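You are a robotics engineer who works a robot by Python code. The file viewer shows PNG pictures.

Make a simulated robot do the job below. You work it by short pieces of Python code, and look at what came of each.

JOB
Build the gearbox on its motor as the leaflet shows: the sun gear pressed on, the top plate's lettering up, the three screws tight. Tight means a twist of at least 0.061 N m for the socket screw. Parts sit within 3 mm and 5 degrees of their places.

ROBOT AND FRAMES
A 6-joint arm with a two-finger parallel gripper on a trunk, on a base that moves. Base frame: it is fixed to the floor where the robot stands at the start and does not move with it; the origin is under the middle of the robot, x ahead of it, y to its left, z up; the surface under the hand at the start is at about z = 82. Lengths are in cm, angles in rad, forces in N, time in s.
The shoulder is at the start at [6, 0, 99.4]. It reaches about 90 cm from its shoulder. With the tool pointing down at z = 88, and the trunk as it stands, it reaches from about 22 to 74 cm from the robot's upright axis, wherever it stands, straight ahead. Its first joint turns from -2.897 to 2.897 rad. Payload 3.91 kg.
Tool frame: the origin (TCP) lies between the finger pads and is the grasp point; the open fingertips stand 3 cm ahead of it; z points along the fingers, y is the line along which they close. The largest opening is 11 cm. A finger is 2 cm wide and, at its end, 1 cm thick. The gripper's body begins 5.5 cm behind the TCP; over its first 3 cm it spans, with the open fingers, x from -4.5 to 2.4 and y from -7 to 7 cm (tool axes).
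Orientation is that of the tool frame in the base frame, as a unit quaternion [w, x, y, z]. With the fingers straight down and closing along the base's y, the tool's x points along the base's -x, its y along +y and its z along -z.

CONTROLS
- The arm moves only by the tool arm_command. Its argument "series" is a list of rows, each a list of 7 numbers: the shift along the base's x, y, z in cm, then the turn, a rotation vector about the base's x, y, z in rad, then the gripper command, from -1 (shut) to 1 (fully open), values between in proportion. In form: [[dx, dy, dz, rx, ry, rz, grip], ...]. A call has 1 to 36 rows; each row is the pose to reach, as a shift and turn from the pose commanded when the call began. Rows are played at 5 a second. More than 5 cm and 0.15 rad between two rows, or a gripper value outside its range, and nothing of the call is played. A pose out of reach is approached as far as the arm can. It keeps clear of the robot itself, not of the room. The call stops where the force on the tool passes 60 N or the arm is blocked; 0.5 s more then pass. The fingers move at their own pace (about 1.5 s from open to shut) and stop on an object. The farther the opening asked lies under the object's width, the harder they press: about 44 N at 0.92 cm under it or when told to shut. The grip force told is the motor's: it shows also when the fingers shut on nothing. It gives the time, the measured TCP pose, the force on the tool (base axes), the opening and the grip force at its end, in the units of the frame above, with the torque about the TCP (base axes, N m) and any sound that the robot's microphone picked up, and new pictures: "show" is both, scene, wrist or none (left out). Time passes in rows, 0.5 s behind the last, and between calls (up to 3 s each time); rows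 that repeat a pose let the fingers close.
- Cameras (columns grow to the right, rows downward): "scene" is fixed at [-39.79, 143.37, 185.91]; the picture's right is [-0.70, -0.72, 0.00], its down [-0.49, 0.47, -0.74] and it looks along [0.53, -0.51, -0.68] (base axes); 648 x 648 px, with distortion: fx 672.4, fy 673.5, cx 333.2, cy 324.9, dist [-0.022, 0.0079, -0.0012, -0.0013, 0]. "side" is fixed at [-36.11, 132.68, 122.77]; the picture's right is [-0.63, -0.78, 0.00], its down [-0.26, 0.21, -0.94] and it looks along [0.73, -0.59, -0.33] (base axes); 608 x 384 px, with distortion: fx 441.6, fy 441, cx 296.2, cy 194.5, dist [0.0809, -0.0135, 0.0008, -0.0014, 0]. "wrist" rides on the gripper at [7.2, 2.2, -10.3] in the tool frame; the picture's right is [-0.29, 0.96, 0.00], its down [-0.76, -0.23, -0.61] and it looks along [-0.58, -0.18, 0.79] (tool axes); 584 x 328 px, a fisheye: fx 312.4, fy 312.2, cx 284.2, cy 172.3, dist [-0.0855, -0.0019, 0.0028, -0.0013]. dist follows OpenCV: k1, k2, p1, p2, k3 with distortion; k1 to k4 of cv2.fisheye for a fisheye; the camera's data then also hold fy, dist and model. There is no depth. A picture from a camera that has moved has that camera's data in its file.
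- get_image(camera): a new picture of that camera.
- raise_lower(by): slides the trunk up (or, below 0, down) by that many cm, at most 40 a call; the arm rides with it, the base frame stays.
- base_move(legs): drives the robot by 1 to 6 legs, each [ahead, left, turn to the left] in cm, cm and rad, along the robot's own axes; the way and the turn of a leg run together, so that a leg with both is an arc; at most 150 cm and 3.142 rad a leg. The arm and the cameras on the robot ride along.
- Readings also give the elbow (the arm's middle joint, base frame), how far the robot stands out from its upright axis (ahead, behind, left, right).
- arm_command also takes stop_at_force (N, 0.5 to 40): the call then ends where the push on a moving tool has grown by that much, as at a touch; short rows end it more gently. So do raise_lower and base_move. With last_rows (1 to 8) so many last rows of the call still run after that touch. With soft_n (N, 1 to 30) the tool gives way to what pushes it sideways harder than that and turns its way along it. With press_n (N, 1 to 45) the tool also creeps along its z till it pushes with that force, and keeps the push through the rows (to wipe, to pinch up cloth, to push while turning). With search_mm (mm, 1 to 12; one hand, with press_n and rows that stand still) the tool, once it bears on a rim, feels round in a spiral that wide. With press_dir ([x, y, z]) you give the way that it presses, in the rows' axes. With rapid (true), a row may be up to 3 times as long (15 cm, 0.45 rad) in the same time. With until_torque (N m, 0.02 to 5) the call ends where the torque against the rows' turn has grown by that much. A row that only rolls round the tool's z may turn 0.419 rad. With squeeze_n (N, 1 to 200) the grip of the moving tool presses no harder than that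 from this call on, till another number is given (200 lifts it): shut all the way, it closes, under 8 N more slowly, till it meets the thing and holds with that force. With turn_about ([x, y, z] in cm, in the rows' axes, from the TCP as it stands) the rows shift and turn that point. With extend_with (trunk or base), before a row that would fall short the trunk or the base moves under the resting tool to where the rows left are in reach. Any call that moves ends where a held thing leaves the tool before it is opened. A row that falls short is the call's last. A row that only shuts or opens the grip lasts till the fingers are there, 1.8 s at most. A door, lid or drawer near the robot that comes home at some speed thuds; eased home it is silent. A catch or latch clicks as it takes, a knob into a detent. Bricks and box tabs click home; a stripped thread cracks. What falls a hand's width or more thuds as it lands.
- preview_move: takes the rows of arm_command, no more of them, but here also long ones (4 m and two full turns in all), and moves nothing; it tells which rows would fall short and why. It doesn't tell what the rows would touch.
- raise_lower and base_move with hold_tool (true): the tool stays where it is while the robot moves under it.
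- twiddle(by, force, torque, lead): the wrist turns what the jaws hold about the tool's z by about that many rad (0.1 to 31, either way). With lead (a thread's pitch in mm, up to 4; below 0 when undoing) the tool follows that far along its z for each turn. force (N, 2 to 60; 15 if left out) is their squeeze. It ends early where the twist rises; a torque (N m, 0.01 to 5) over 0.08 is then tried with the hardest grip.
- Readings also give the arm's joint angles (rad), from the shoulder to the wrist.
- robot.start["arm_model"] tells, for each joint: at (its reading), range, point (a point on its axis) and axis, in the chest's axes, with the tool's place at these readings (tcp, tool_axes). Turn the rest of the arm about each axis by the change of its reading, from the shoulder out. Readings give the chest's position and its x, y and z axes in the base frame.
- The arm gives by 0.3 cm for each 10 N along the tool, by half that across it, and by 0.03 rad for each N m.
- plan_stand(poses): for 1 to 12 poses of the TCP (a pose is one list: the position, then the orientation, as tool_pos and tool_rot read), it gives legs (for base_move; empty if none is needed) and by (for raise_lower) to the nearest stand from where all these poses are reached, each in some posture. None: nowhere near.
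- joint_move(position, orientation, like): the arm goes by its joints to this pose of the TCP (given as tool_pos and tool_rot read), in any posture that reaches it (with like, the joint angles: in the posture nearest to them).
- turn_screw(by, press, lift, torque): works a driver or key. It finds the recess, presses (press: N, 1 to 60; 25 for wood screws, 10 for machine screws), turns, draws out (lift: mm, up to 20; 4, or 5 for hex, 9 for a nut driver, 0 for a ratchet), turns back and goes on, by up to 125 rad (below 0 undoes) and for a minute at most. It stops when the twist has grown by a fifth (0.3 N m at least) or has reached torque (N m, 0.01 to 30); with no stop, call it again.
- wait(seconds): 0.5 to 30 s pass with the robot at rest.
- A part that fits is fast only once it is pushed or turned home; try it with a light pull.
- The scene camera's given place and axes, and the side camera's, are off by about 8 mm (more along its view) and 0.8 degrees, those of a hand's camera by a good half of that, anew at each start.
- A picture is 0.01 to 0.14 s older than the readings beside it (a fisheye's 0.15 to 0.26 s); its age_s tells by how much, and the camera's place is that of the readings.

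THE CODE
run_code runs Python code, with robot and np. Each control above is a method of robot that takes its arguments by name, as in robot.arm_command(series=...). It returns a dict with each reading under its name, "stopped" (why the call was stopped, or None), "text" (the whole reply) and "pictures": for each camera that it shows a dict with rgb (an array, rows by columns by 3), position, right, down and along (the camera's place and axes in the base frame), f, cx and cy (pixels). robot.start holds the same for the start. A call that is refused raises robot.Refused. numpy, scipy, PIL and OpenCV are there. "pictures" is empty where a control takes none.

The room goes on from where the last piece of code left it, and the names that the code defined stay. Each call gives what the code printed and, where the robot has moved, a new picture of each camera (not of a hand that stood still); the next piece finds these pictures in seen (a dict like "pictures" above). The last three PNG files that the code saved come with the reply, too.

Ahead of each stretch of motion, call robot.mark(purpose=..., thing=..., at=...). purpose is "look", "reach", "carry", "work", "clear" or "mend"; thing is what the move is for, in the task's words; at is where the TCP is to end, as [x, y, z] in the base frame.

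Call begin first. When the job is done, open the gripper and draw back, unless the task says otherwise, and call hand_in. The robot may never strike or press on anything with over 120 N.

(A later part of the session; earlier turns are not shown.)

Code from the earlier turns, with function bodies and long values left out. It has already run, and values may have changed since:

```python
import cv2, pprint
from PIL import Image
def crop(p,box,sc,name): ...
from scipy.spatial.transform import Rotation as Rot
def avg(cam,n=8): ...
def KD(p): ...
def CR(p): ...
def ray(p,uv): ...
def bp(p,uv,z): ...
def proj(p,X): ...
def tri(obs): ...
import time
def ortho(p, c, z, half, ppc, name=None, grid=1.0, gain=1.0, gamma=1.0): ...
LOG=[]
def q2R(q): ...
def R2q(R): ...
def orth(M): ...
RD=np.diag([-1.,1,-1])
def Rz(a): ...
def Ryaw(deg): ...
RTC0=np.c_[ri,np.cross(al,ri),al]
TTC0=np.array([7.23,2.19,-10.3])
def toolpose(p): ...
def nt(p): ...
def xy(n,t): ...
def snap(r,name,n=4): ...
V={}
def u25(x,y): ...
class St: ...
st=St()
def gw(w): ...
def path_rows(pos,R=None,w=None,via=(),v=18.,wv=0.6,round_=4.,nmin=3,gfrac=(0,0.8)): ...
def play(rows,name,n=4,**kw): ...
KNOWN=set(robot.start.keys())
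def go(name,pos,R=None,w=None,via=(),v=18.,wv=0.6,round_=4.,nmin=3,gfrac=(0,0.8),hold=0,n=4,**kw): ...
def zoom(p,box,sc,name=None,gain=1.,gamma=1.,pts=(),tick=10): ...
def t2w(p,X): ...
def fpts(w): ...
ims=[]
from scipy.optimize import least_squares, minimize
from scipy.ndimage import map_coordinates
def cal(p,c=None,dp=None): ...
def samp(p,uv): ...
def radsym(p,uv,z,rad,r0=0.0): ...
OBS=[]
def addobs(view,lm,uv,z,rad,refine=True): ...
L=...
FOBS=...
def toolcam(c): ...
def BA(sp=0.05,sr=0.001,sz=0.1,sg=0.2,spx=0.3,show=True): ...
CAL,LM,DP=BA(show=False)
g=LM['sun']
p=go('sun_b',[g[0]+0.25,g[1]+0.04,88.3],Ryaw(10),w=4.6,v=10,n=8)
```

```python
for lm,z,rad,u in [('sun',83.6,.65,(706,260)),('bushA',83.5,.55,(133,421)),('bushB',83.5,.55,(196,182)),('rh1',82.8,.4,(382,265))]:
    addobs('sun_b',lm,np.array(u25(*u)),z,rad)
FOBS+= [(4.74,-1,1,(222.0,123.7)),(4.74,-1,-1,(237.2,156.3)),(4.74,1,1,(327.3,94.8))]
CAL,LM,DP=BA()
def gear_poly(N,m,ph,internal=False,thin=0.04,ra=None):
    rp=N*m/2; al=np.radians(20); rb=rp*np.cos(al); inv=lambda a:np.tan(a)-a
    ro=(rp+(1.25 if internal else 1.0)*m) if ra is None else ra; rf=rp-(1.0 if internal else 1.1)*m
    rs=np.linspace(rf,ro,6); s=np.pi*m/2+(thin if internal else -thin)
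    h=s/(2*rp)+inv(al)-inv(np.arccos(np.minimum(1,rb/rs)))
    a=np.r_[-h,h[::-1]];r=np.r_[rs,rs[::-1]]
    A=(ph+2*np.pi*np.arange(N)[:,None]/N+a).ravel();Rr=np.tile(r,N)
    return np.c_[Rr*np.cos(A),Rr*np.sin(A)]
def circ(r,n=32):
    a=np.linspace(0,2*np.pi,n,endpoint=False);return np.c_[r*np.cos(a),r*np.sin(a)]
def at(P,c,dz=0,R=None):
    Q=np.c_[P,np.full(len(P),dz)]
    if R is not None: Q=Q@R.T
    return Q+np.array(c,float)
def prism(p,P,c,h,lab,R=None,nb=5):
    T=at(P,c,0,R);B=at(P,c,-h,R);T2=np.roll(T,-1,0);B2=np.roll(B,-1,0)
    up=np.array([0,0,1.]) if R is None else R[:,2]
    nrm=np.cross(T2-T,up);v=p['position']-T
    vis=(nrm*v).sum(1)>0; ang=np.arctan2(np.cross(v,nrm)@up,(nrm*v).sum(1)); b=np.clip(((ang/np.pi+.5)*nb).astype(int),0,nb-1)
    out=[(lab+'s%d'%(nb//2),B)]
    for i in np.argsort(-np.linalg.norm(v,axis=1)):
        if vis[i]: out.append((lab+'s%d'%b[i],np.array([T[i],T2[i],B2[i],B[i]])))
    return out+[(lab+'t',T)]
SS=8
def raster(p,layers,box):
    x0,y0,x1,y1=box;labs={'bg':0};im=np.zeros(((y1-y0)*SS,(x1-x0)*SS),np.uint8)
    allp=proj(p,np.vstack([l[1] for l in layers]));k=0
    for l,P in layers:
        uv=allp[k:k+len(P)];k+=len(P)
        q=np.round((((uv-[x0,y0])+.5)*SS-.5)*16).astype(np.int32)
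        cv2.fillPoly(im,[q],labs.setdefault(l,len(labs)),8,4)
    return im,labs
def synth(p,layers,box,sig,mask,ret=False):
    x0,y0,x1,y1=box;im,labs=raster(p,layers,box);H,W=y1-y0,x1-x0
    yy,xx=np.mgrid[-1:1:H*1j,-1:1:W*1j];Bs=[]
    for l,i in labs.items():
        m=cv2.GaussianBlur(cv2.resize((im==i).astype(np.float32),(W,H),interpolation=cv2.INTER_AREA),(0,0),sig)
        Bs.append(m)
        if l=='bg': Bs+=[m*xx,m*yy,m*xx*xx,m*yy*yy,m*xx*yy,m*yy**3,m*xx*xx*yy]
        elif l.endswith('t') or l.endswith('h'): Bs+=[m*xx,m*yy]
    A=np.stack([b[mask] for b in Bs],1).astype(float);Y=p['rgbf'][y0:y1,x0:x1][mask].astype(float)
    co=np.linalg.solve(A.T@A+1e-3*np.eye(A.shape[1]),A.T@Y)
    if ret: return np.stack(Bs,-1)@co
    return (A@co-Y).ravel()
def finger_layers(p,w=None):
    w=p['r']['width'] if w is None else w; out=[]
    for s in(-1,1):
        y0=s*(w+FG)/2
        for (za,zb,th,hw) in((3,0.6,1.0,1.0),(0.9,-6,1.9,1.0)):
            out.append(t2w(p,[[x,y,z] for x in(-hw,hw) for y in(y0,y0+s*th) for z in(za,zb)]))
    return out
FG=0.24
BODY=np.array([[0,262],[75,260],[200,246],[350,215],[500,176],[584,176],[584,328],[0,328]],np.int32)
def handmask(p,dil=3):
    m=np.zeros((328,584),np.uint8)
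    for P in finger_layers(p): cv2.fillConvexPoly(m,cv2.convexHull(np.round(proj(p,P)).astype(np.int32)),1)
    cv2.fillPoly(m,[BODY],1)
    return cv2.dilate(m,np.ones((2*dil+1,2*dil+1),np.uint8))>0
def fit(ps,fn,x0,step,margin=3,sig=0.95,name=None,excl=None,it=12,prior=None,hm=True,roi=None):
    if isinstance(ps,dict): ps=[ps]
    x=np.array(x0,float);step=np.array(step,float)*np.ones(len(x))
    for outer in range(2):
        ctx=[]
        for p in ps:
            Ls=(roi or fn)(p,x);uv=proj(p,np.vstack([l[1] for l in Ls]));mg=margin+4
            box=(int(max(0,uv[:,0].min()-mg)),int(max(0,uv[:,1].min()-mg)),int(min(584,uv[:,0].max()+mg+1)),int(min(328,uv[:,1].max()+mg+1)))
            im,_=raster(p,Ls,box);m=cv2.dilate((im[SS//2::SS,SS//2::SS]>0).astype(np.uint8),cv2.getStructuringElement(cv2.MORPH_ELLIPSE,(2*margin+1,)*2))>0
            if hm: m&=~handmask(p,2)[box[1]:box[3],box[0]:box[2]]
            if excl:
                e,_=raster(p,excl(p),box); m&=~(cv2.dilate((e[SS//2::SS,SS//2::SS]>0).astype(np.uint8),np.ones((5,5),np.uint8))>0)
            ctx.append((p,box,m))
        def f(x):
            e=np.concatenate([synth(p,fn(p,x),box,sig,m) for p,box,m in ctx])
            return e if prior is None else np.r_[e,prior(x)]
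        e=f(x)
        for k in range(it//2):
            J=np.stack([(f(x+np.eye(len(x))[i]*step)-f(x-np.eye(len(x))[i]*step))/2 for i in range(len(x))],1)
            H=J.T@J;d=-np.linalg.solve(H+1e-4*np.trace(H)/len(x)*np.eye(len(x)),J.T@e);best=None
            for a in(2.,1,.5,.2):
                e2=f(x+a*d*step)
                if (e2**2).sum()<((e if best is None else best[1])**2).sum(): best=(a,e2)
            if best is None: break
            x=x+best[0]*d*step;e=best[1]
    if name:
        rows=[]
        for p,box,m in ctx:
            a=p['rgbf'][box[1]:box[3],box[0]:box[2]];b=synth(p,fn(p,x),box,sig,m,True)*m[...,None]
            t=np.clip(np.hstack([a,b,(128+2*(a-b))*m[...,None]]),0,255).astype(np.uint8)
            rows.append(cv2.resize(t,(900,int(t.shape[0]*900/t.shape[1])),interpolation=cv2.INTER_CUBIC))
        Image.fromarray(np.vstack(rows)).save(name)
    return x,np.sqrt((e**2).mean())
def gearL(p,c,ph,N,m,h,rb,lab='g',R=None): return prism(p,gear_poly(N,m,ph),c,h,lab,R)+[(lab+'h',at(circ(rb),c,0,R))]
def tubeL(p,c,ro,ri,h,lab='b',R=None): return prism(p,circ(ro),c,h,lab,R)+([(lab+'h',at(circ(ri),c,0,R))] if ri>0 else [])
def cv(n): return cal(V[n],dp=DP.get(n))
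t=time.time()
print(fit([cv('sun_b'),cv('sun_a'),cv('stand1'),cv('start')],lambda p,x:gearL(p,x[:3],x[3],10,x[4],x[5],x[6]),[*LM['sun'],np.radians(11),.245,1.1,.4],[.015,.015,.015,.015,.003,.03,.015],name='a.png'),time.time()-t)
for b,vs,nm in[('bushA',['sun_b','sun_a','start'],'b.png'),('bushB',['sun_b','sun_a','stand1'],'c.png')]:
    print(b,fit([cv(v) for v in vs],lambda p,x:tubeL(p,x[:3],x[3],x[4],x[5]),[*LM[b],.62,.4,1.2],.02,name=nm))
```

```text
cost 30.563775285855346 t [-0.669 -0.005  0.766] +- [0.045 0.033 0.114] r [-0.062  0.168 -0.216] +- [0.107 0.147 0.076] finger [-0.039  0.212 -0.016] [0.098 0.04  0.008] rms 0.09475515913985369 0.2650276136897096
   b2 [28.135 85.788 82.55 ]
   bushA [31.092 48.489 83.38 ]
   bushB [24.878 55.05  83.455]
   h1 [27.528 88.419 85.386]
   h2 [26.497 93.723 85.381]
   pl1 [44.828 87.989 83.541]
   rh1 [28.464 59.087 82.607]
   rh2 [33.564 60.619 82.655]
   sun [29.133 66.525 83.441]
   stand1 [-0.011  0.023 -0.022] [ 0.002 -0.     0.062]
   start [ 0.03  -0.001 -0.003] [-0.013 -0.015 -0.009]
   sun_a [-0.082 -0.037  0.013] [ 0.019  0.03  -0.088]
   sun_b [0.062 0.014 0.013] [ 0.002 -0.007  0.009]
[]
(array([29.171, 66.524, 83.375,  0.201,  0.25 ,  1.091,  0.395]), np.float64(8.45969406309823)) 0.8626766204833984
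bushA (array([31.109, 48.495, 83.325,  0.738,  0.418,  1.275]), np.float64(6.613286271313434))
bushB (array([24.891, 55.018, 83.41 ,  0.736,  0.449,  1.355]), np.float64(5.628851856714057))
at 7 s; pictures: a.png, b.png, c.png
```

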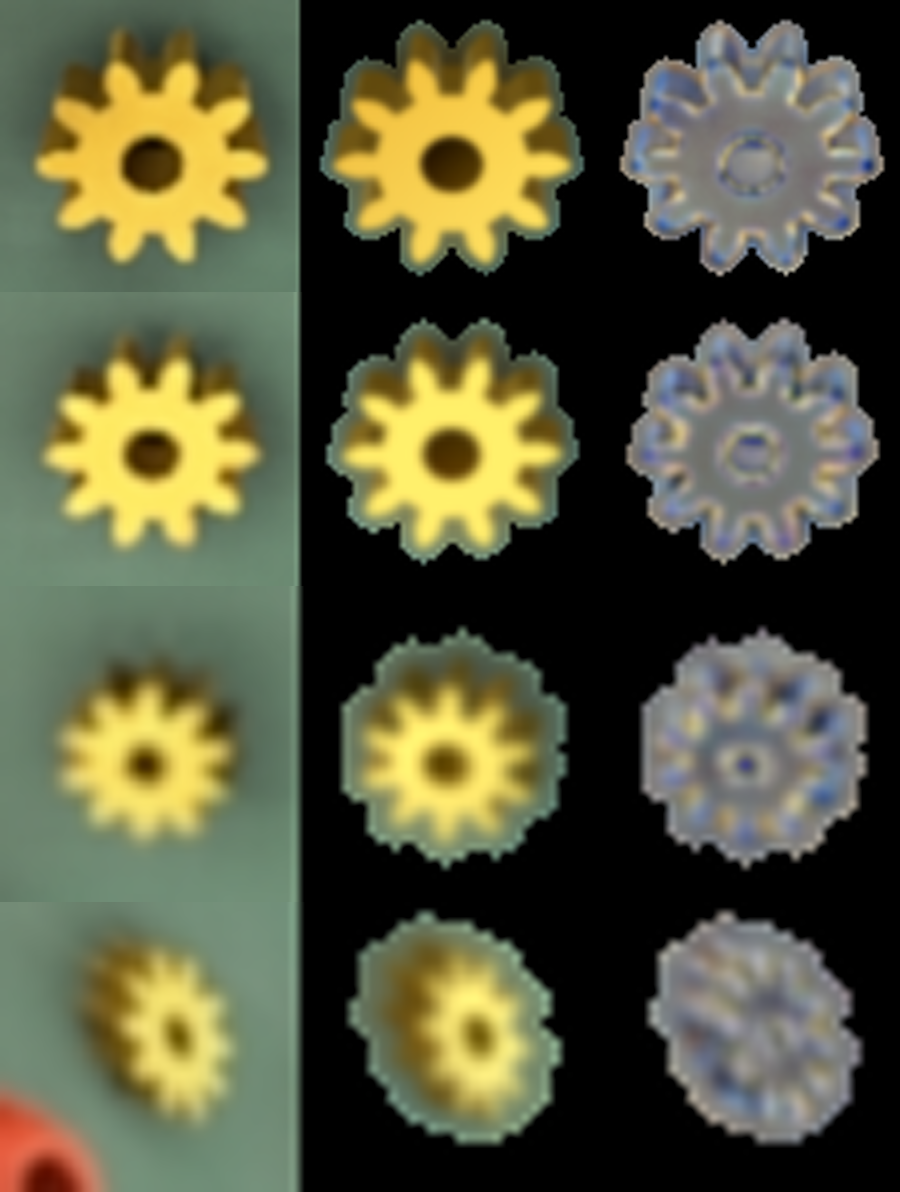

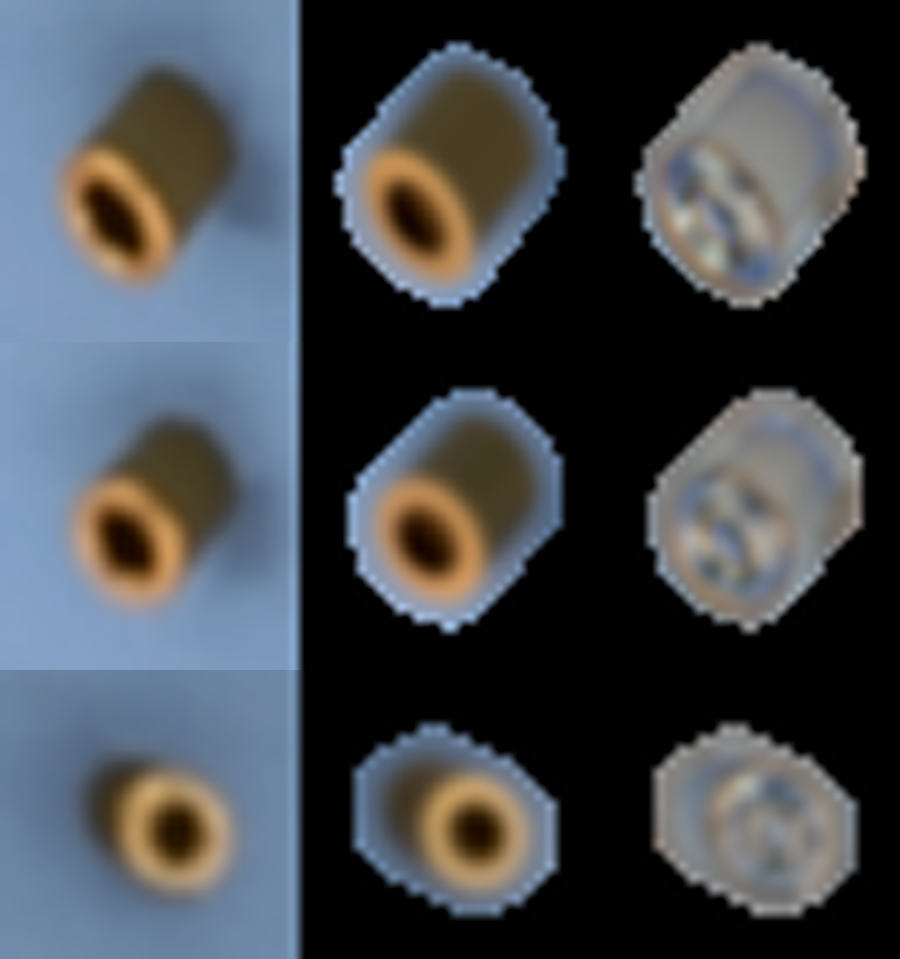

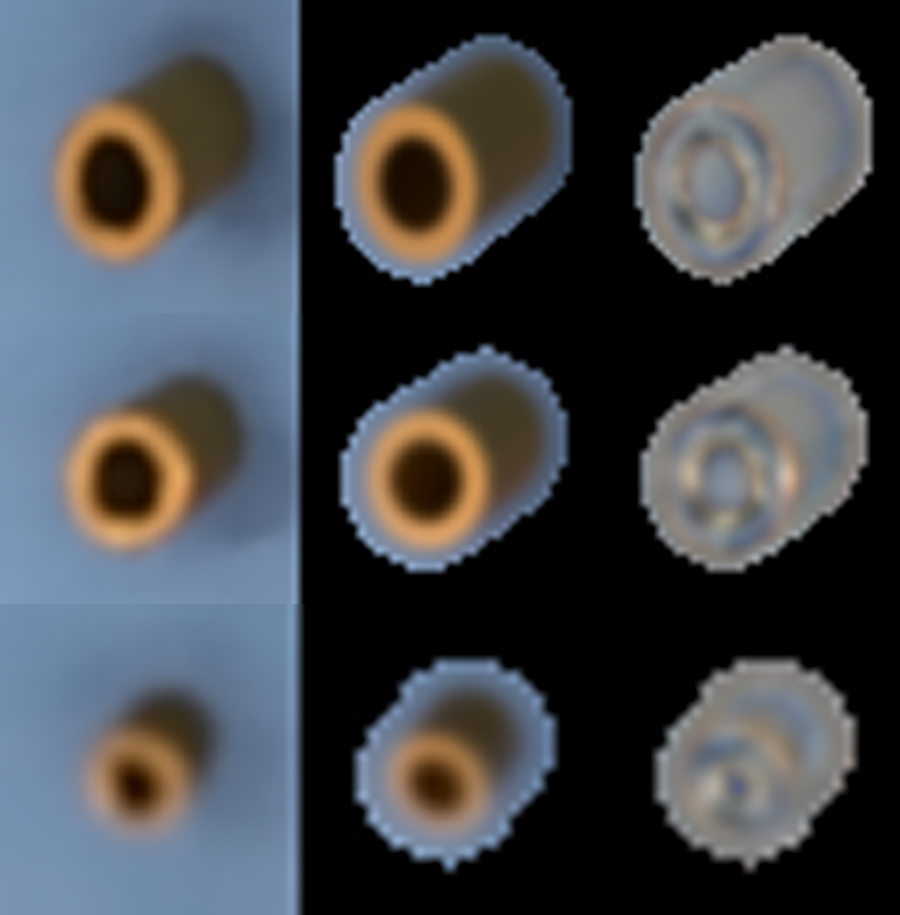

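```python
def meas(p):
    tp,tR=toolpose(p); r=p['r']
    return (tp+np.array(r['tool_pos']))/2, orth(tR+q2R(r['tool_rot']))
# commanded pose so far, from the sum of the rows and the mean of the readings
cum={'stand1':V['stand1']['tp'].copy(),'sun_a':np.array([28.0,67.5,95.0])}
cum['sun_b']=cum['sun_a']+np.array([g[0]+0.25,g[1]+0.04,88.3])-V['sun_a']['tp']
cR={'stand1':V['stand1']['tR'].copy(),'sun_a':Ryaw(10)};cR['sun_b']=Ryaw(10)@V['sun_a']['tR'].T@cR['sun_a']
off=np.mean([meas(V[k])[0]-cum[k] for k in cum],0);offR=orth(sum(meas(V[k])[1]@cR[k].T for k in cum))
for k in cum:
    m,mR=meas(V[k]);V[k]['tp']=0.7*(cum[k]+off)+0.3*m;V[k]['tR']=orth(0.7*offR@cR[k]+0.3*mR)
V['start']['tp'],V['start']['tR']=meas(V['start'])[0],RD.copy()
st.p=cum['sun_b']+off;st.R=offR@cR['sun_b'];st.k=3;st.kR=3
print(st.p,np.degrees(Rot.from_matrix(st.R@RD.T).as_rotvec()))
CAL,LM,DP=BA(sp=0.05,sr=0.001)
def rdeg(R): return np.degrees(Rot.from_matrix(R@RD.T).as_rotvec())
def absorb(r,name,n=4,reset=False,resetR=False):
    p=avg('wrist',n); p['r']={k:v for k,v in r.items() if k!='pictures'}; p['name']=name; V[name]=p; LOG.append(p)
    m,mR=meas(p); miss=m-st.p; missR=np.degrees(Rot.from_matrix(mR@st.R.T).as_rotvec())
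    if reset or np.abs(miss).max()>0.35: st.k=0
    if resetR or np.abs(missR).max()>0.6: st.kR=0
    st.k=min(st.k+1,6);st.kR=min(st.kR+1,6)
    st.p=st.p+miss/st.k; st.R=Rot.from_rotvec(np.radians(missR)/st.kR).as_matrix()@st.R
    p['tp']=0.7*st.p+0.3*m;p['tR']=orth(0.7*st.R+0.3*mR);p['cmd']=st.p.copy();p['cmdR']=st.R.copy();st.r=r
    print(name,'t',r['clock'],'tcp',p['tp'],'rot',rdeg(p['tR']),'miss',miss,missR,'\n    w',r['width'],'gf',r['grip_force'],'F',r['force'],'M',r['moment'],'stop',r['stopped'],{k:v for k,v in r.items() if k not in KNOWN and not k.startswith('joints allow')})
    return p
def play(rows,name,n=4,**kw):
    rows=[[float(x) for x in r] for r in rows]
    r=robot.arm_command(series=rows,**kw)
    st.p=st.p+np.array(rows[-1][:3]);st.R=Rot.from_rotvec(rows[-1][3:6]).as_matrix()@st.R;st.g=rows[-1][6]
    return absorb(r,name,n,reset=bool(r['stopped']) or 'press_n' in kw or 'soft_n' in kw)
def lin(a): return (np.clip(a,0,255)/255)**2.2*255
def synth(p,layers,box,sig,mask,ret=False):
    x0,y0,x1,y1=box;im,labs=raster(p,layers,box);H,W=y1-y0,x1-x0
    yy,xx=np.mgrid[-1:1:H*1j,-1:1:W*1j];Bs=[]
    for l,i in labs.items():
        m=cv2.GaussianBlur(cv2.resize((im==i).astype(np.float32),(W,H),interpolation=cv2.INTER_AREA),(0,0),sig)
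        Bs.append(m)
        if l=='bg': Bs+=[m*xx,m*yy,m*xx*xx,m*yy*yy,m*xx*yy,m*yy**3,m*xx*xx*yy]
        elif l.endswith('t') or l.endswith('h'): Bs+=[m*xx,m*yy]
    A=np.stack([b[mask] for b in Bs],1).astype(float);Y0=p['rgbf'][y0:y1,x0:x1][mask].astype(float);Y=(Y0/255)**GAM
    co=np.linalg.solve(A.T@A+1e-3*np.eye(A.shape[1]),A.T@Y)
    if ret: return 255*np.clip(np.stack(Bs,-1)@co,0,1)**(1/GAM)
    return ((A@co-Y)*255/GAM/(Y.mean()**(1-1/GAM))).ravel()
for GAM in(1,2.2):
  for sg in(.7,.85,1.0):
    print(GAM,sg,fit([cv('sun_b'),cv('sun_a'),cv('stand1'),cv('start')],lambda p,x:prism(p,gear_poly(10,.25,x[3],thin=x[7],ra=x[4]),x[:3],x[5],'g')+[('gh',at(circ(x[6]),x[:3]))],[*LM['sun'],np.radians(11),1.47,1.1,.4,.03],[.015,.015,.015,.015,.015,.03,.015,.015],sig=sg))
    print('    ',fit([cv(v) for v in ['sun_b','sun_a','stand1']],lambda p,x:tubeL(p,x[:3],x[3],x[4],x[5]),[*LM['bushB'],.7,.42,1.2],.02,sig=sg))
GAM=2.2
gs=LM['sun']-DP['sun_b'][:3]+(st.p-V['sun_b']['tp']);print(gs)
tgt=np.array([gs[0]+0.25*np.cos(.2),gs[1]+0.25*np.sin(.2),85.5])
p=go('sun_c',tgt,Ryaw(11.5),w=3.9,v=5,n=6)
p=play([[0,0,0,0,0,0,-1]]*2,'sun_d',n=8,squeeze_n=40)
zoom(V['sun_c'],(190,50,370,190),6,'a.png',tick=20);zoom(p,(190,50,370,190),6,'b.png',tick=20)
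```

```text
[29.44  66.54  88.321] [-0.021  0.054  9.997]
cost 29.750924431931235 t [-0.672 -0.014  0.766] +- [0.045 0.033 0.114] r [-0.094  0.18  -0.22 ] +- [0.106 0.147 0.076] finger [-0.038  0.21  -0.017] [0.098 0.04  0.008] rms 0.09293540052322866 0.2677078124482564
   b2 [28.177 85.89  82.497]
   bushA [31.116 48.514 83.374]
   bushB [24.9   55.06  83.428]
   h1 [27.568 88.53  85.346]
   h2 [26.53 93.85 85.35]
   pl1 [44.896 88.096 83.533]
   rh1 [28.487 59.122 82.612]
   rh2 [33.598 60.66  82.655]
   sun [29.161 66.568 83.45 ]
   stand1 [-0.022  0.013 -0.024] [0.006 0.008 0.042]
   start [ 0.033 -0.004 -0.006] [-0.021 -0.015 -0.008]
   sun_a [-0.052  0.051  0.003] [ 0.044  0.02  -0.079]
   sun_b [ 0.042 -0.06   0.028] [-0.015 -0.004  0.015]
[]
1 0.7 (array([29.164, 66.575, 83.464,  0.201,  1.455,  1.059,  0.391,  0.002]), np.float64(8.408808780202657))
     (array([24.903, 55.077, 83.444,  0.742,  0.442,  1.3  ]), np.float64(6.4457188789107365))
1 0.85 (array([29.156, 66.577, 83.482,  0.201,  1.458,  1.088,  0.392,  0.003]), np.float64(7.59061359812713))
     (array([24.908, 55.044, 83.405,  0.741,  0.445,  1.349]), np.float64(5.875619404582402))
1 1.0 (array([29.161, 66.576, 83.472,  0.201,  1.461,  1.117,  0.393,  0.   ]), np.float64(7.419101337440185))
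     (array([24.901, 55.078, 83.449,  0.73 ,  0.451,  1.371]), np.float64(5.644339745276224))
2.2 0.7 (array([29.169, 66.573, 83.45 ,  0.201,  1.438,  1.03 ,  0.415,  0.04 ]), np.float64(7.158681246517199))
     (array([24.907, 55.046, 83.412,  0.728,  0.473,  1.354]), np.float64(6.615129946544192))
2.2 0.85 (array([29.178, 66.572, 83.433,  0.202,  1.441,  1.011,  0.418,  0.036]), np.float64(6.269906520278967))
     (array([24.904, 55.066, 83.436,  0.72 ,  0.479,  1.426]), np.float64(6.281893718387633))
2.2 1.0 (array([29.165, 66.574, 83.461,  0.2  ,  1.445,  1.128,  0.416,  0.038]), np.float64(6.248581446267463))
     (array([24.901, 55.075, 83.448,  0.709,  0.489,  1.438]), np.float64(6.3351795832157105))
[29.14  66.64  83.433]
sun_c t 8.5 tcp [29.353 66.653 85.494] rot [-0.038 -0.018 11.424] miss [-0.067 -0.077 -0.013] [-0.075 -0.046 -0.159] 
    w 4.07 gf 0.0 F [0.4, -0.7, -1.2] M [-0.04, -0.01, 0.0] stop None {}
sun_d t 9.5 tcp [29.417 66.674 85.522] rot [-0.059 -0.001 11.401] miss [0.11  0.01  0.058] [-0.09   0.011 -0.134] 
    w 2.65 gf 44.5 F [0.6, -0.6, 0.1] M [0.0, 0.02, -0.01] stop None {'mean force': [0.3, 0.19, 0.07]}
at 10 s; pictures: scene, wrist, side, a.png, b.png
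```

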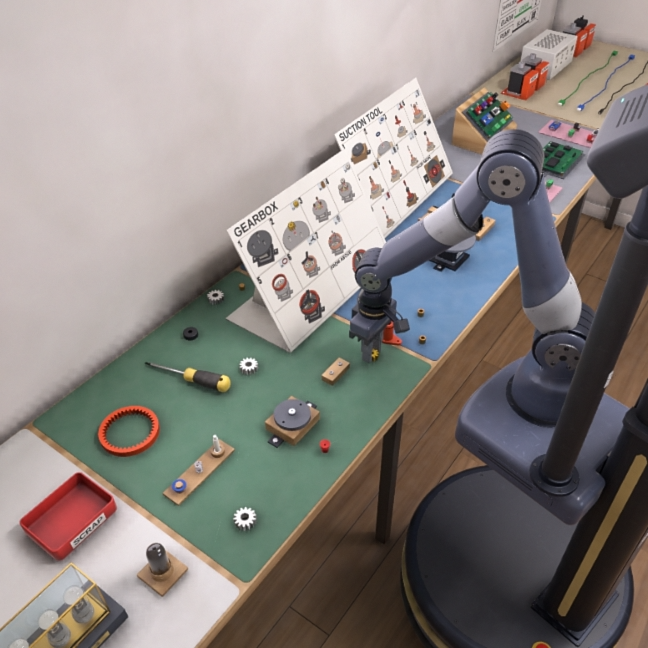

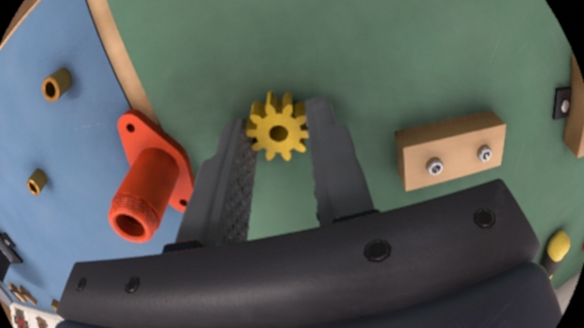

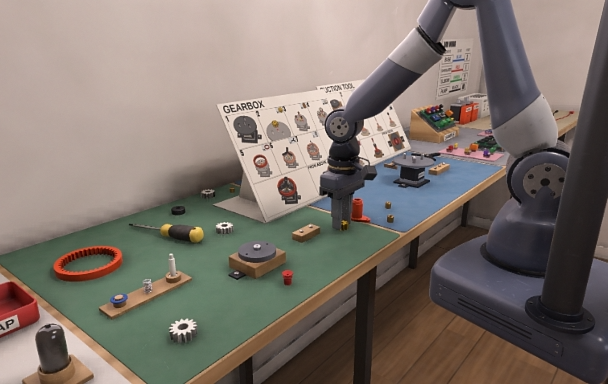

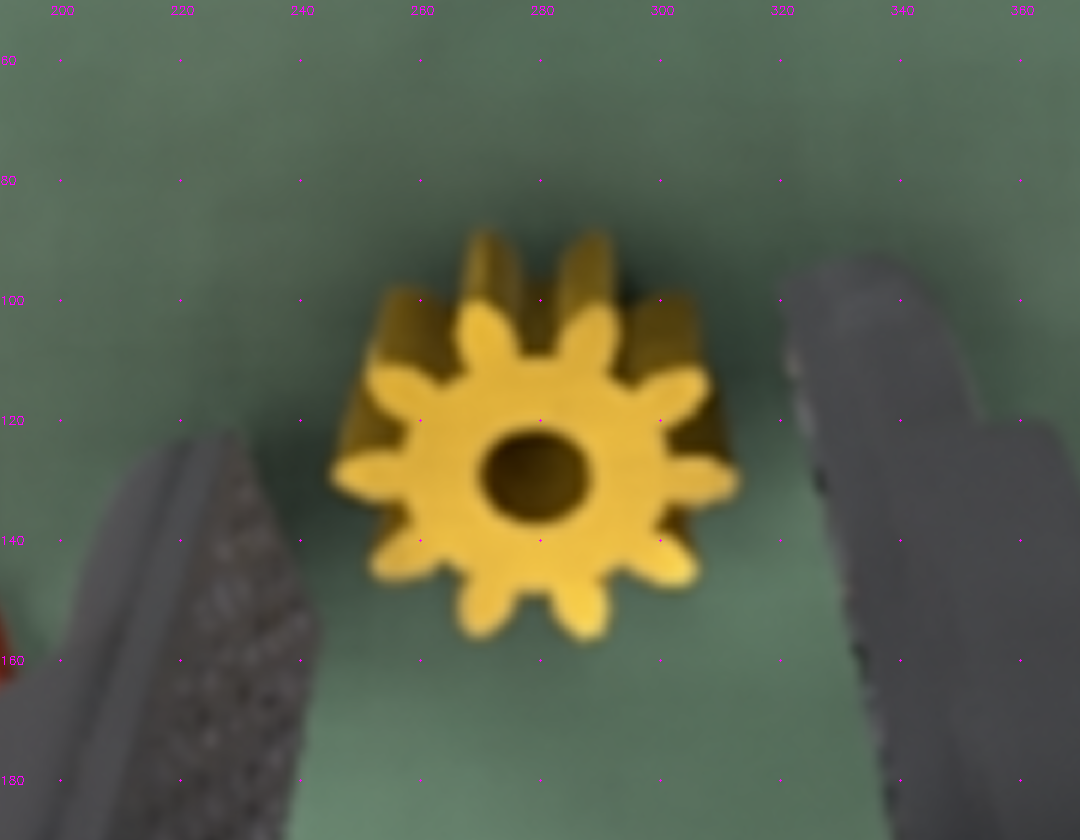

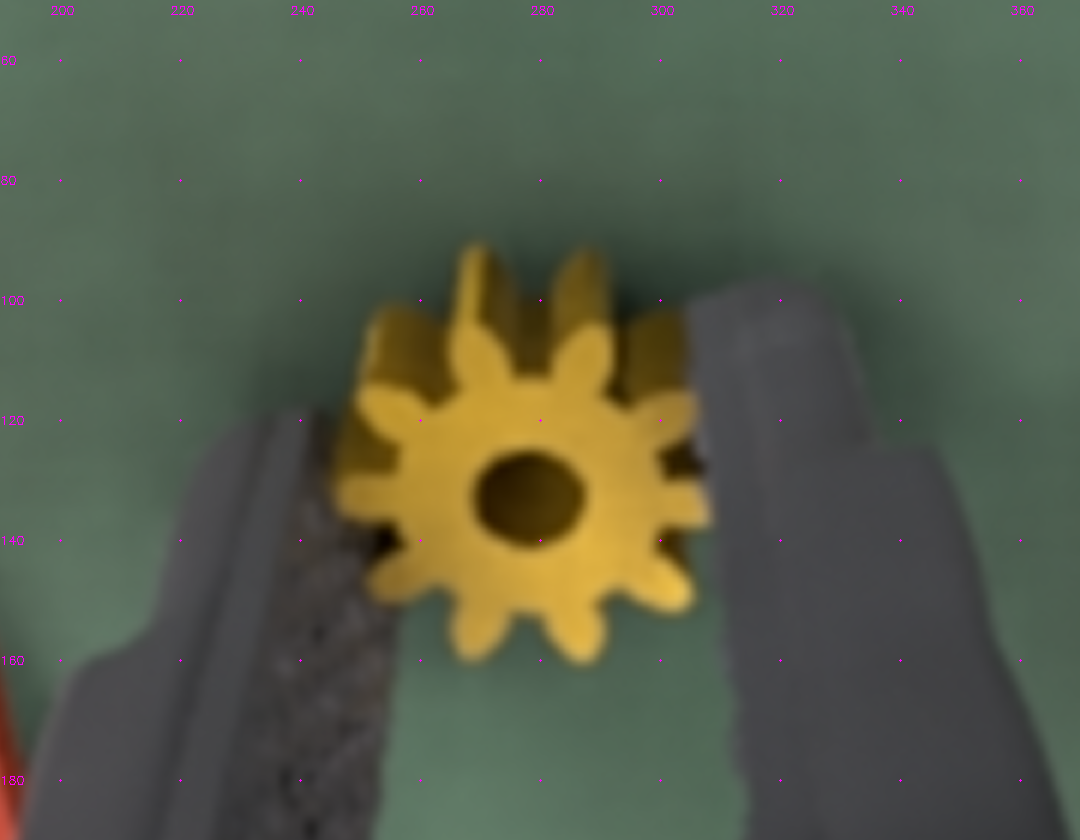

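```python
def tv(p):
    if isinstance(p,str): p=V[p]
    q=dict(p);q['tp']=np.zeros(3);q['tR']=RD.copy();return cal(q)   # hand frame: axes as base for yaw 0, origin TCP
def tilt(a,b): return Rot.from_rotvec([a,b,0]).as_matrix()
SUN=dict(N=10,ra=1.445,thin=.038,h=1.2,rb=.417)
def gL(p,c,ph,G,R=None,lab='g'): return prism(p,gear_poly(G['N'],.25,ph,thin=G['thin'],ra=G['ra']),c,G['h'],lab,R)+[(lab+'h',at(circ(G['rb']),c,0,R))]
for nm,f in(('sun_c','a.png'),('sun_d','b.png')):
    x,e=fit(tv(nm),lambda p,x:gL(p,x[:3],x[3],dict(SUN,h=x[4])),[-.25,0,-2.05,0,1.2],[.01,.01,.02,.01,.03],it=20);print(nm,x,e)
    x,e=fit(tv(nm),lambda p,x:gL(p,x[:3],x[3],SUN,tilt(x[4],x[5])),[*x[:4],0,0],[.01,.01,.02,.01,.015,.015],name=f,it=20);print(nm,x,e)
def shift(a,b,box):
    A=a['rgbf'][box[1]:box[3],box[0]:box[2]].mean(2);B=b['rgbf'][box[1]:box[3],box[0]:box[2]].mean(2)
    return cv2.findTransformECC(A,B,np.eye(2,3,dtype=np.float32),cv2.MOTION_TRANSLATION)[1][:,2]
for box in[(35,60,80,105),(400,110,510,190),(112,105,160,150),(470,205,500,232)]: print(shift(V['sun_c'],V['sun_d'],box))
```

```text
sun_c [-0.171  0.042 -2.409  0.002  0.824] 6.882913225760663
sun_c [-0.174  0.043 -2.405  0.005  0.007 -0.009] 6.78099400918854
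sun_d [-0.153 -0.003 -2.134  0.     1.224] 12.205084942833377
sun_d [-0.174  0.    -2.105  0.005  0.026 -0.008] 12.071968293535788
[-3.029  1.066]
[0.756 1.723]
[-2.859  1.496]
[-0.014  0.029]
at 10 s; pictures: a.png, b.png
```

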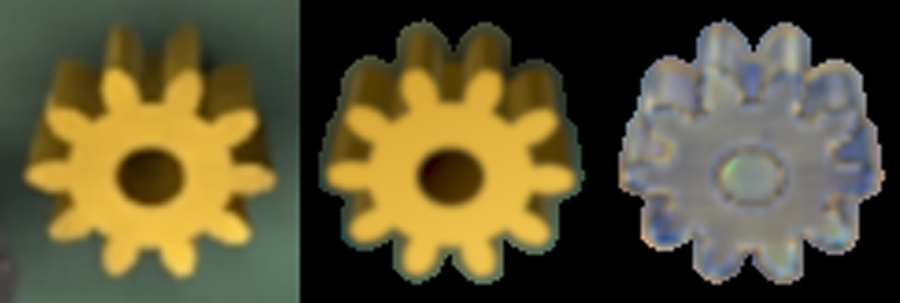

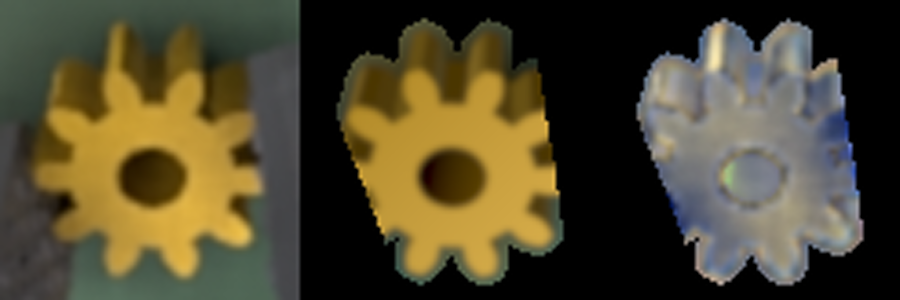

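```python
q=avg('wrist',8);print(q['age_s'],[ (p['name'],p['age_s'],p['r']['clock']) for p in LOG],seen['wrist']['age_s'])
sw=dict(seen['wrist']);sw['rgbf']=sw['rgb'].astype(np.float32)
for box in[(35,60,80,105),(400,110,510,190),(112,105,160,150),(255,110,300,160)]: print(shift(V['sun_d'],q,box),shift(V['sun_d'],sw,box))
print(q['position'],V['sun_d']['position'],sw['position'])
print(st.r['text'])
for p in LOG: print(p['name'],p['r']['joint angles'],p['r']['chest position'],p['r']['trunk travel left (down, up)'],p['r']['tool_pos'],toolpose(p)[0])
```

```text
0.198 [('start', 0.211, 0.0), ('stand1', 0.205, 3.0), ('sun_a', 0.228, 5.2), ('sun_b', 0.221, 7.2), ('sun_c', 0.226, 8.5), ('sun_d', 0.198, 9.5)] 0.198
[-0.     0.004] [ 0.001 -0.005]
[0.    0.001] [-0.005  0.   ]
[-0.003  0.001] [0.005 0.004]
[0.001 0.005] [-0.002 -0.003]
[21.97 67.35 95.77] [21.97 67.35 95.77] [21.97 67.35 95.77]
clock: 9.5
tool_pos: [29.47, 66.76, 85.64]
tool_rot: [0.0, -0.099, 0.995, -0.001]
force: [0.6, -0.6, 0.1]
mean force: [0.3, 0.19, 0.07]
moment: [0.0, 0.02, -0.01]
width: 2.65
grip_force: 44.5
joint angles: [-0.501, 0.536, 0.0, 1.831, -0.003, 0.775, 0.3]
elbow: [10.51, 56.35, 132.03]
joints allow a turn about the tool's z of: [2.618, -3.316]
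trunk travel left (down, up): [-43.4, 15.6]
robot x, y, heading: [-9.87, 49.24, 0.003]
stands out: [44.7, 29.6, 29.6, 29.6]
chest position: [-9.52, 48.97, 99.4]
chest axes: [[1.0, -0.0047, -0.0005], [0.0047, 1.0, -0.0009], [0.0005, 0.0009, 1.0]]
start [-0.946, 0.173, 0.0, 1.438, 0.0, 1.531, 0.946] [0.02, 0.17, 99.45] [-43.4, 15.6] [27.53, 29.75, 110.83] [ 27.52   29.766 110.82 ]
stand1 [-0.944, 0.171, 0.0, 1.438, 0.0, 1.532, 0.944] [-9.56, 48.96, 99.4] [-43.4, 15.6] [18.13, 78.73, 110.98] [ 18.117  78.486 110.816]
sun_a [-0.541, 0.326, 0.0, 1.759, 0.0, 1.054, 0.36] [-9.54, 48.96, 99.4] [-43.4, 15.6] [28.09, 67.53, 95.2] [28.022 67.648 95.068]
sun_b [-0.496, 0.473, 0.0, 1.81, -0.002, 0.86, 0.318] [-9.52, 48.97, 99.4] [-43.4, 15.6] [29.34, 66.59, 88.3] [29.397 66.415 88.268]
sun_c [-0.501, 0.534, 0.0, 1.834, -0.003, 0.773, 0.3] [-9.52, 48.97, 99.4] [-43.4, 15.6] [29.38, 66.61, 85.47] [29.256 66.614 85.504]
sun_d [-0.501, 0.536, 0.0, 1.831, -0.003, 0.775, 0.3] [-9.52, 48.97, 99.4] [-43.4, 15.6] [29.47, 66.76, 85.64] [29.487 66.599 85.47 ]
at 10 s; pictures: none, as the robot has not moved
```

```python
LMR={'sun':.65,'bushA':.55,'bushB':.55,'rh1':.4,'rh2':.4,'b2':.6}
def auto(view,lms,dp=None):
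    for l in lms: addobs(view,l,proj(cal(V[view],dp=dp),LM[l]),LM[l][2],LMR[l])
auto('sun_c',['sun','bushA','bushB','rh1']);auto('sun_d',['sun','bushA','bushB','rh1'])
OBS[:]=[o for o in OBS if not(o[0]=='sun_d' and o[1]=='sun')]
FOBS_old=list(FOBS)
FOBS[:]=FOBS[:4]+[(2.65,-1,1,(242.2,117.7)),(2.65,1,1,(303.8,100.7))]
LAG={'stand1':np.r_[-xy(-.5,50)/50,0,0,0,0],'sun_a':np.r_[cum['stand1']-cum['sun_a'],0,0,-0.18]/21.6,'sun_b':np.r_[cum['sun_a']-cum['sun_b'],0,0,0]/6.9,'sun_c':np.r_[0,0,1,0,0,-0.026/2.8]}
def BA(sp=0.05,sr=0.001,sz=0.1,sg=0.2,spx=0.2,show=True):
    lms=sorted({o[1] for o in OBS});lms=[l for l in lms if sum(o[1]==l for o in OBS)>1]
    ob=[o for o in OBS if o[1] in lms];vs=sorted({o[0] for o in ob})
    X0=np.array([tri([(cal(V[o[0]]),o[2]) for o in ob if o[1]==l])[0] for l in lms])
    x0=np.r_[CAL,0,0,0,X0.ravel(),np.zeros(7*len(vs))];LG=np.array([LAG.get(v,np.zeros(6)) for v in vs])
    def f(x,parts=False):
        c=x[:6];fz,fg,fw=x[6:9];X=x[9:9+3*len(lms)].reshape(-1,3);D7=x[9+3*len(lms):].reshape(-1,7);D=D7[:,:6]+LG*D7[:,6:]
        e=[];nm=[]
        for i,v in enumerate(vs):
            oo=[o for o in ob if o[0]==v];nm+=[(v,o[1]) for o in oo]
            e.append(proj(cal(V[v],c,D[i]),X[[lms.index(o[1]) for o in oo]]).reshape(-1,2)-np.array([o[2] for o in oo]))
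        e=np.vstack(e)
        ef=proj(toolcam(c),[[sx*(1+fw),sy*(w+fg)/2,3+fz] for w,sy,sx,u in FOBS])-np.array([o[3] for o in FOBS])
        if parts: return nm,e,ef,X,D
        return np.r_[e.ravel()/spx,ef.ravel()/0.4,c[:3]/0.45,c[3:]/0.008,fz/sz,fg/sg,fw/0.05,(D7[:,:3]/sp).ravel(),(D7[:,3:6]/sr).ravel(),D7[:,6]/1.0]
    r=least_squares(f,x0,x_scale='jac');sd=np.sqrt(np.diag(np.linalg.inv(r.jac.T@r.jac)))
    nm,e,ef,X,D=f(r.x,True)
    print('cost',2*r.cost,'t',r.x[:3],'+-',sd[:3],'r',np.degrees(r.x[3:6]),'+-',np.degrees(sd[3:6]),'finger',r.x[6:9],sd[6:9],'rms',e.std(),ef.std())
    if show:
        for l,x in zip(lms,X): print('  ',l,x)
        for v,d in zip(vs,D): print('  ',v,d[:3],np.degrees(d[3:]))
    print([(n,np.round(x,1)) for n,x in zip(nm,e) if np.abs(x).max()>0.6])
    return r.x[:6],dict(zip(lms,X)),dict(zip(vs,D))
CAL,LM,DP=BA()
for w,sy,sx,u in FOBS_old[4:]:
    ws=np.linspace(w-1,w+1,201);e=np.linalg.norm(proj(toolcam(CAL),np.c_[ws*0+sx,sy*ws/2,ws*0+3])-u,axis=1);print(w,ws[e.argmin()],e.min())
print(fit([cv('sun_c'),cv('sun_b'),cv('sun_a'),cv('stand1'),cv('start')],lambda p,x:prism(p,gear_poly(10,.25,x[3],thin=x[7],ra=x[4]),x[:3],x[5],'g')+[('gh',at(circ(x[6]),x[:3]))],[*LM['sun'],np.radians(11),1.47,1.2,.4,.03],[.015,.015,.015,.015,.015,.03,.015,.015]))
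print(fit([cv(v) for v in ['sun_d','sun_b','sun_a','stand1']],lambda p,x:tubeL(p,x[:3],x[3],x[4],x[5]),[*LM['bushB'],.7,.42,1.2],.02))
```

```text
moved sun_c sun [ 2.091 -4.13 ]
moved sun_c bushA [-2.33  10.076]
moved sun_c bushB [ 3.296 -2.575]
moved sun_c rh1 [2.341 8.794]
moved sun_d sun [1.487 1.109]
cost 2284.9209595886414 t [-0.608  0.228  0.828] +- [0.037 0.036 0.11 ] r [ 0.663 -0.143  0.174] +- [0.123 0.117 0.081] finger [-0.049  0.232 -0.007] [0.098 0.035 0.01 ] rms 1.1083970758608666 0.2687441570023941
   b2 [28.368 86.29  81.969]
   bushA [31.238 48.189 83.487]
   bushB [25.025 54.149 82.313]
   h1 [27.731 89.012 84.851]
   h2 [26.687 94.392 84.812]
   pl1 [45.762 88.516 82.449]
   rh1 [28.748 58.921 82.274]
   rh2 [33.916 60.429 82.176]
   sun [29.532 66.457 82.374]
   stand1 [-0.257  0.812  0.072] [-0.188  0.068  0.064]
   start [-0.008  0.059 -0.039] [-0.034 -0.029  0.024]
   sun_a [-0.149  0.212  0.188] [-0.062  0.02   0.051]
   sun_b [ 0.053 -0.056 -0.092] [-0.257 -0.102  0.249]
   sun_c [ 0.047 -0.25  -0.32 ] [ 0.53   0.293 -0.282]
   sun_d [0.058 0.162 0.101] [-0.001 -0.203 -0.158]
[(('stand1', 'sun'), array([ 0.5, -0.7])), (('stand1', 'bushA'), array([-0.1,  1. ])), (('stand1', 'bushB'), array([-0.9, -0.8])), (('stand1', 'rh1'), array([0.3, 0.8])), (('start', 'sun'), array([-1.5, -0.6])), (('start', 'bushA'), array([0.6, 0.1])), (('sun_a', 'sun'), array([-0.3, -1. ])), (('sun_a', 'rh1'), array([0.8, 1. ])), (('sun_b', 'sun'), array([-0.7, -1.5])), (('sun_b', 'bushA'), array([-0.8,  1.3])), (('sun_b', 'bushB'), array([ 0.8, -1. ])), (('sun_b', 'rh1'), array([0.6, 1.8])), (('sun_c', 'sun'), array([0.9, 2.3])), (('sun_c', 'bushA'), array([ 1.3, -3.3])), (('sun_c', 'bushB'), array([-1.8,  3.4])), (('sun_c', 'rh1'), array([-0.3, -3.6])), (('sun_d', 'bushA'),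 array([-0.7,  1.1])), (('sun_d', 'bushB'), array([ 1.8, -1.9])), (('sun_d', 'rh1'), array([-1. ,  1.1]))]
7 7.22 0.15972416297922354
7 7.24 0.17801029794023138
7 7.3100000000000005 0.675208302991128
4.74 4.92 0.8465915634144032
4.74 4.94 0.38051892102070456
4.74 5.0200000000000005 0.8294871743677437
(array([29.908, 66.387, 81.649,  0.194,  1.612,  0.243,  0.477, -0.011]), np.float64(16.847732872694316))
(array([24.986, 54.527, 82.856,  0.76 ,  0.509,  1.492]), np.float64(6.59390844232039))
at 10 s; pictures: none, as the robot has not moved
```

```python
CAL=np.r_[-0.672,-0.014,0.766,np.radians([-0.094,0.18,-0.22])]
OBS[:]=[o for o in OBS if o[0]!='sun_c']
d={o[1]:o[2] for o in OBS if o[0]=='sun_d'};print(d)
addobs('sun_c','sun',np.array([279.2,129.2]),83.4,.65)
addobs('sun_c','bushB',d['bushB']+[3,-1.1],83.4,.55)
addobs('sun_c','bushA',d['bushA']+[2.5,-1.5],83.4,.55)
addobs('sun_c','rh1',d['rh1']+[2.9,-1.5],82.6,.4)
CAL,LM,DP=BA()
print(fit([cv('sun_c'),cv('sun_b'),cv('sun_a'),cv('stand1'),cv('start')],lambda p,x:prism(p,gear_poly(10,.25,x[3],thin=x[7],ra=x[4]),x[:3],x[5],'g')+[('gh',at(circ(x[6]),x[:3]))],[*LM['sun'],np.radians(11),1.47,1.2,.4,.03],[.015,.015,.015,.015,.015,.03,.015,.015]))
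print(fit([cv(v) for v in ['sun_d','sun_b','sun_a','stand1']],lambda p,x:tubeL(p,x[:3],x[3],x[4],x[5]),[*LM['bushB'],.7,.42,1.2],.02))
p=cv('sun_c')
for top,bot in(((270.5,100),(271.3,88.3)),((290,100.6),(289.8,88.8))):
    T=bp(p,top,LM['sun'][2]);hs=np.linspace(.5,1.6,111);e=np.linalg.norm(proj(p,T-np.outer(hs,[0,0,1]))-bot,axis=1);print(hs[e.argmin()],e.min())
```

```text
{'bushA': array([ 32.42 , 187.218]), 'bushB': array([49.764, 89.437]), 'rh1': array([130.047, 127.554])}
cost 22.291519026449865 t [-0.655  0.047  0.769] +- [0.037 0.036 0.11 ] r [ 0.039  0.158 -0.127] +- [0.123 0.118 0.081] finger [-0.038  0.227 -0.007] [0.098 0.035 0.01 ] rms 0.05870747325271944 0.26442459240061456
   b2 [28.158 86.002 82.546]
   bushA [31.087 48.48  83.378]
   bushB [24.842 55.086 83.429]
   h1 [27.55  88.647 85.396]
   h2 [26.519 93.959 85.399]
   pl1 [45.022 88.207 83.371]
   rh1 [28.47  59.123 82.541]
   rh2 [33.622 60.666 82.571]
   sun [29.182 66.63  83.333]
   stand1 [-0.058  0.198  0.007] [-0.021  0.001  0.015]
   start [0.005 0.003 0.006] [ 0.001 -0.002  0.002]
   sun_a [-0.108  0.15   0.109] [ 0.049  0.013 -0.128]
   sun_b [ 0.01  -0.005  0.062] [-0.011 -0.002  0.021]
   sun_c [ 0.014 -0.038  0.276] [ 0.004 -0.001 -0.149]
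   sun_d [-0.013  0.01   0.027] [-0.01  -0.001 -0.019]
[]
(array([29.189, 66.637, 83.337,  0.199,  1.457,  1.137,  0.423,  0.034]), np.float64(6.227834328961167))
(array([24.845, 55.083, 83.43 ,  0.722,  0.484,  1.399]), np.float64(6.565906891506169))
1.3399999999999999 0.4161126326396308
1.35 0.23645337762823795
at 10 s; pictures: none, as the robot has not moved
```

```python
SUN.update(h=1.3,ra=1.455,rb=.42,thin=.035)
p=cv('start')
for nm,u in dict(shaft=(288,153.7),p1=(299.7,173.3),p2=(262.3,154.3),p3=(302.7,136.5)).items(): print(nm,bp(p,u,90.2))
def path_rows(pos,R=None,w=None,via=(),v=18.,wv=0.6,round_=4.,nmin=3,gfrac=(0,0.8),rfrac=(0,1)):
    R=st.R if R is None else R
    pts=[st.p]+[np.array(x,float) for x in via]+[np.array(pos,float)]
    dense=[pts[0]]
    for i in range(1,len(pts)-1):
        a,b,c=pts[i-1],pts[i],pts[i+1]
        la,lc=np.linalg.norm(a-b),np.linalg.norm(c-b)
        ra=min(round_,la*0.5);rc=min(round_,lc*0.5)
        A=b+(a-b)/la*ra;C=b+(c-b)/lc*rc
        for t in np.linspace(0,1,12): dense.append((1-t)**2*A+2*t*(1-t)*b+t*t*C)
    dense.append(pts[-1]); dense=np.array(dense)
    s=np.r_[0,np.cumsum(np.linalg.norm(np.diff(dense,axis=0),axis=1)+1e-9)];L=s[-1]
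    rv=Rot.from_matrix(R@st.R.T).as_rotvec();ang=np.linalg.norm(rv)
    T=max(L/v,ang/wv/(rfrac[1]-rfrac[0])); n=max(nmin,int(np.ceil(T*5))+3)
    up=np.minimum(1,np.arange(1,n+1)/3.);dn=np.interp(np.arange(n,0,-1),[1,2,3,4,5],[.06,.3,.6,.87,1])
    sp=np.minimum(up,dn); u=np.cumsum(sp)/sp.sum()
    g1=st.g if w is None else gw(w)
    rows=[]
    for x in u:
        P=np.array([np.interp(x*L,s,dense[:,k]) for k in range(3)])
        gf=np.clip((x-gfrac[0])/(gfrac[1]-gfrac[0]),0,1);rf=np.clip((x-rfrac[0])/(rfrac[1]-rfrac[0]),0,1)
        rows.append([*(P-st.p),*(rv*rf),float(np.clip(st.g+(g1-st.g)*gf,-1,1))])
    return np.array(rows)
def go(name,pos,R=None,w=None,via=(),v=18.,wv=0.6,round_=4.,nmin=3,gfrac=(0,0.8),rfrac=(0,1),hold=1,n=6,**kw):
    rows=path_rows(pos,R,w,via,v,wv,round_,nmin,gfrac,rfrac)
    rows=list(rows)+[rows[-1]]*hold
    return play(rows,name,n,**kw)
robot.mark(purpose='carry',thing='sun gear',at=[41,26.4,94])
p=go('m_a',[41.3,26.6,100.5],via=[[st.p[0],st.p[1],98]],v=20,round_=6,n=8)
crop(p,(0,0,584,328),2.5,'a.png');zoom(p,(170,10,380,180),6,'b.png',tick=20)
```

```text
shaft [40.495 26.536 90.2  ]
p1 [43.664 27.093 90.2  ]
p2 [39.71  23.641 90.2  ]
p3 [38.724 28.778 90.2  ]
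m_a t 13.6 tcp [ 41.297  26.55  100.471] rot [-0.047  0.002 11.396] miss [-0.007 -0.12  -0.07 ] [-0.024  0.016 -0.089] 
    w 2.65 gf 43.5 F [-0.3, 0.0, 0.3] M [-0.03, -0.03, 0.03] stop None {}
at 14 s; pictures: scene, wrist, side, a.png, b.png
```

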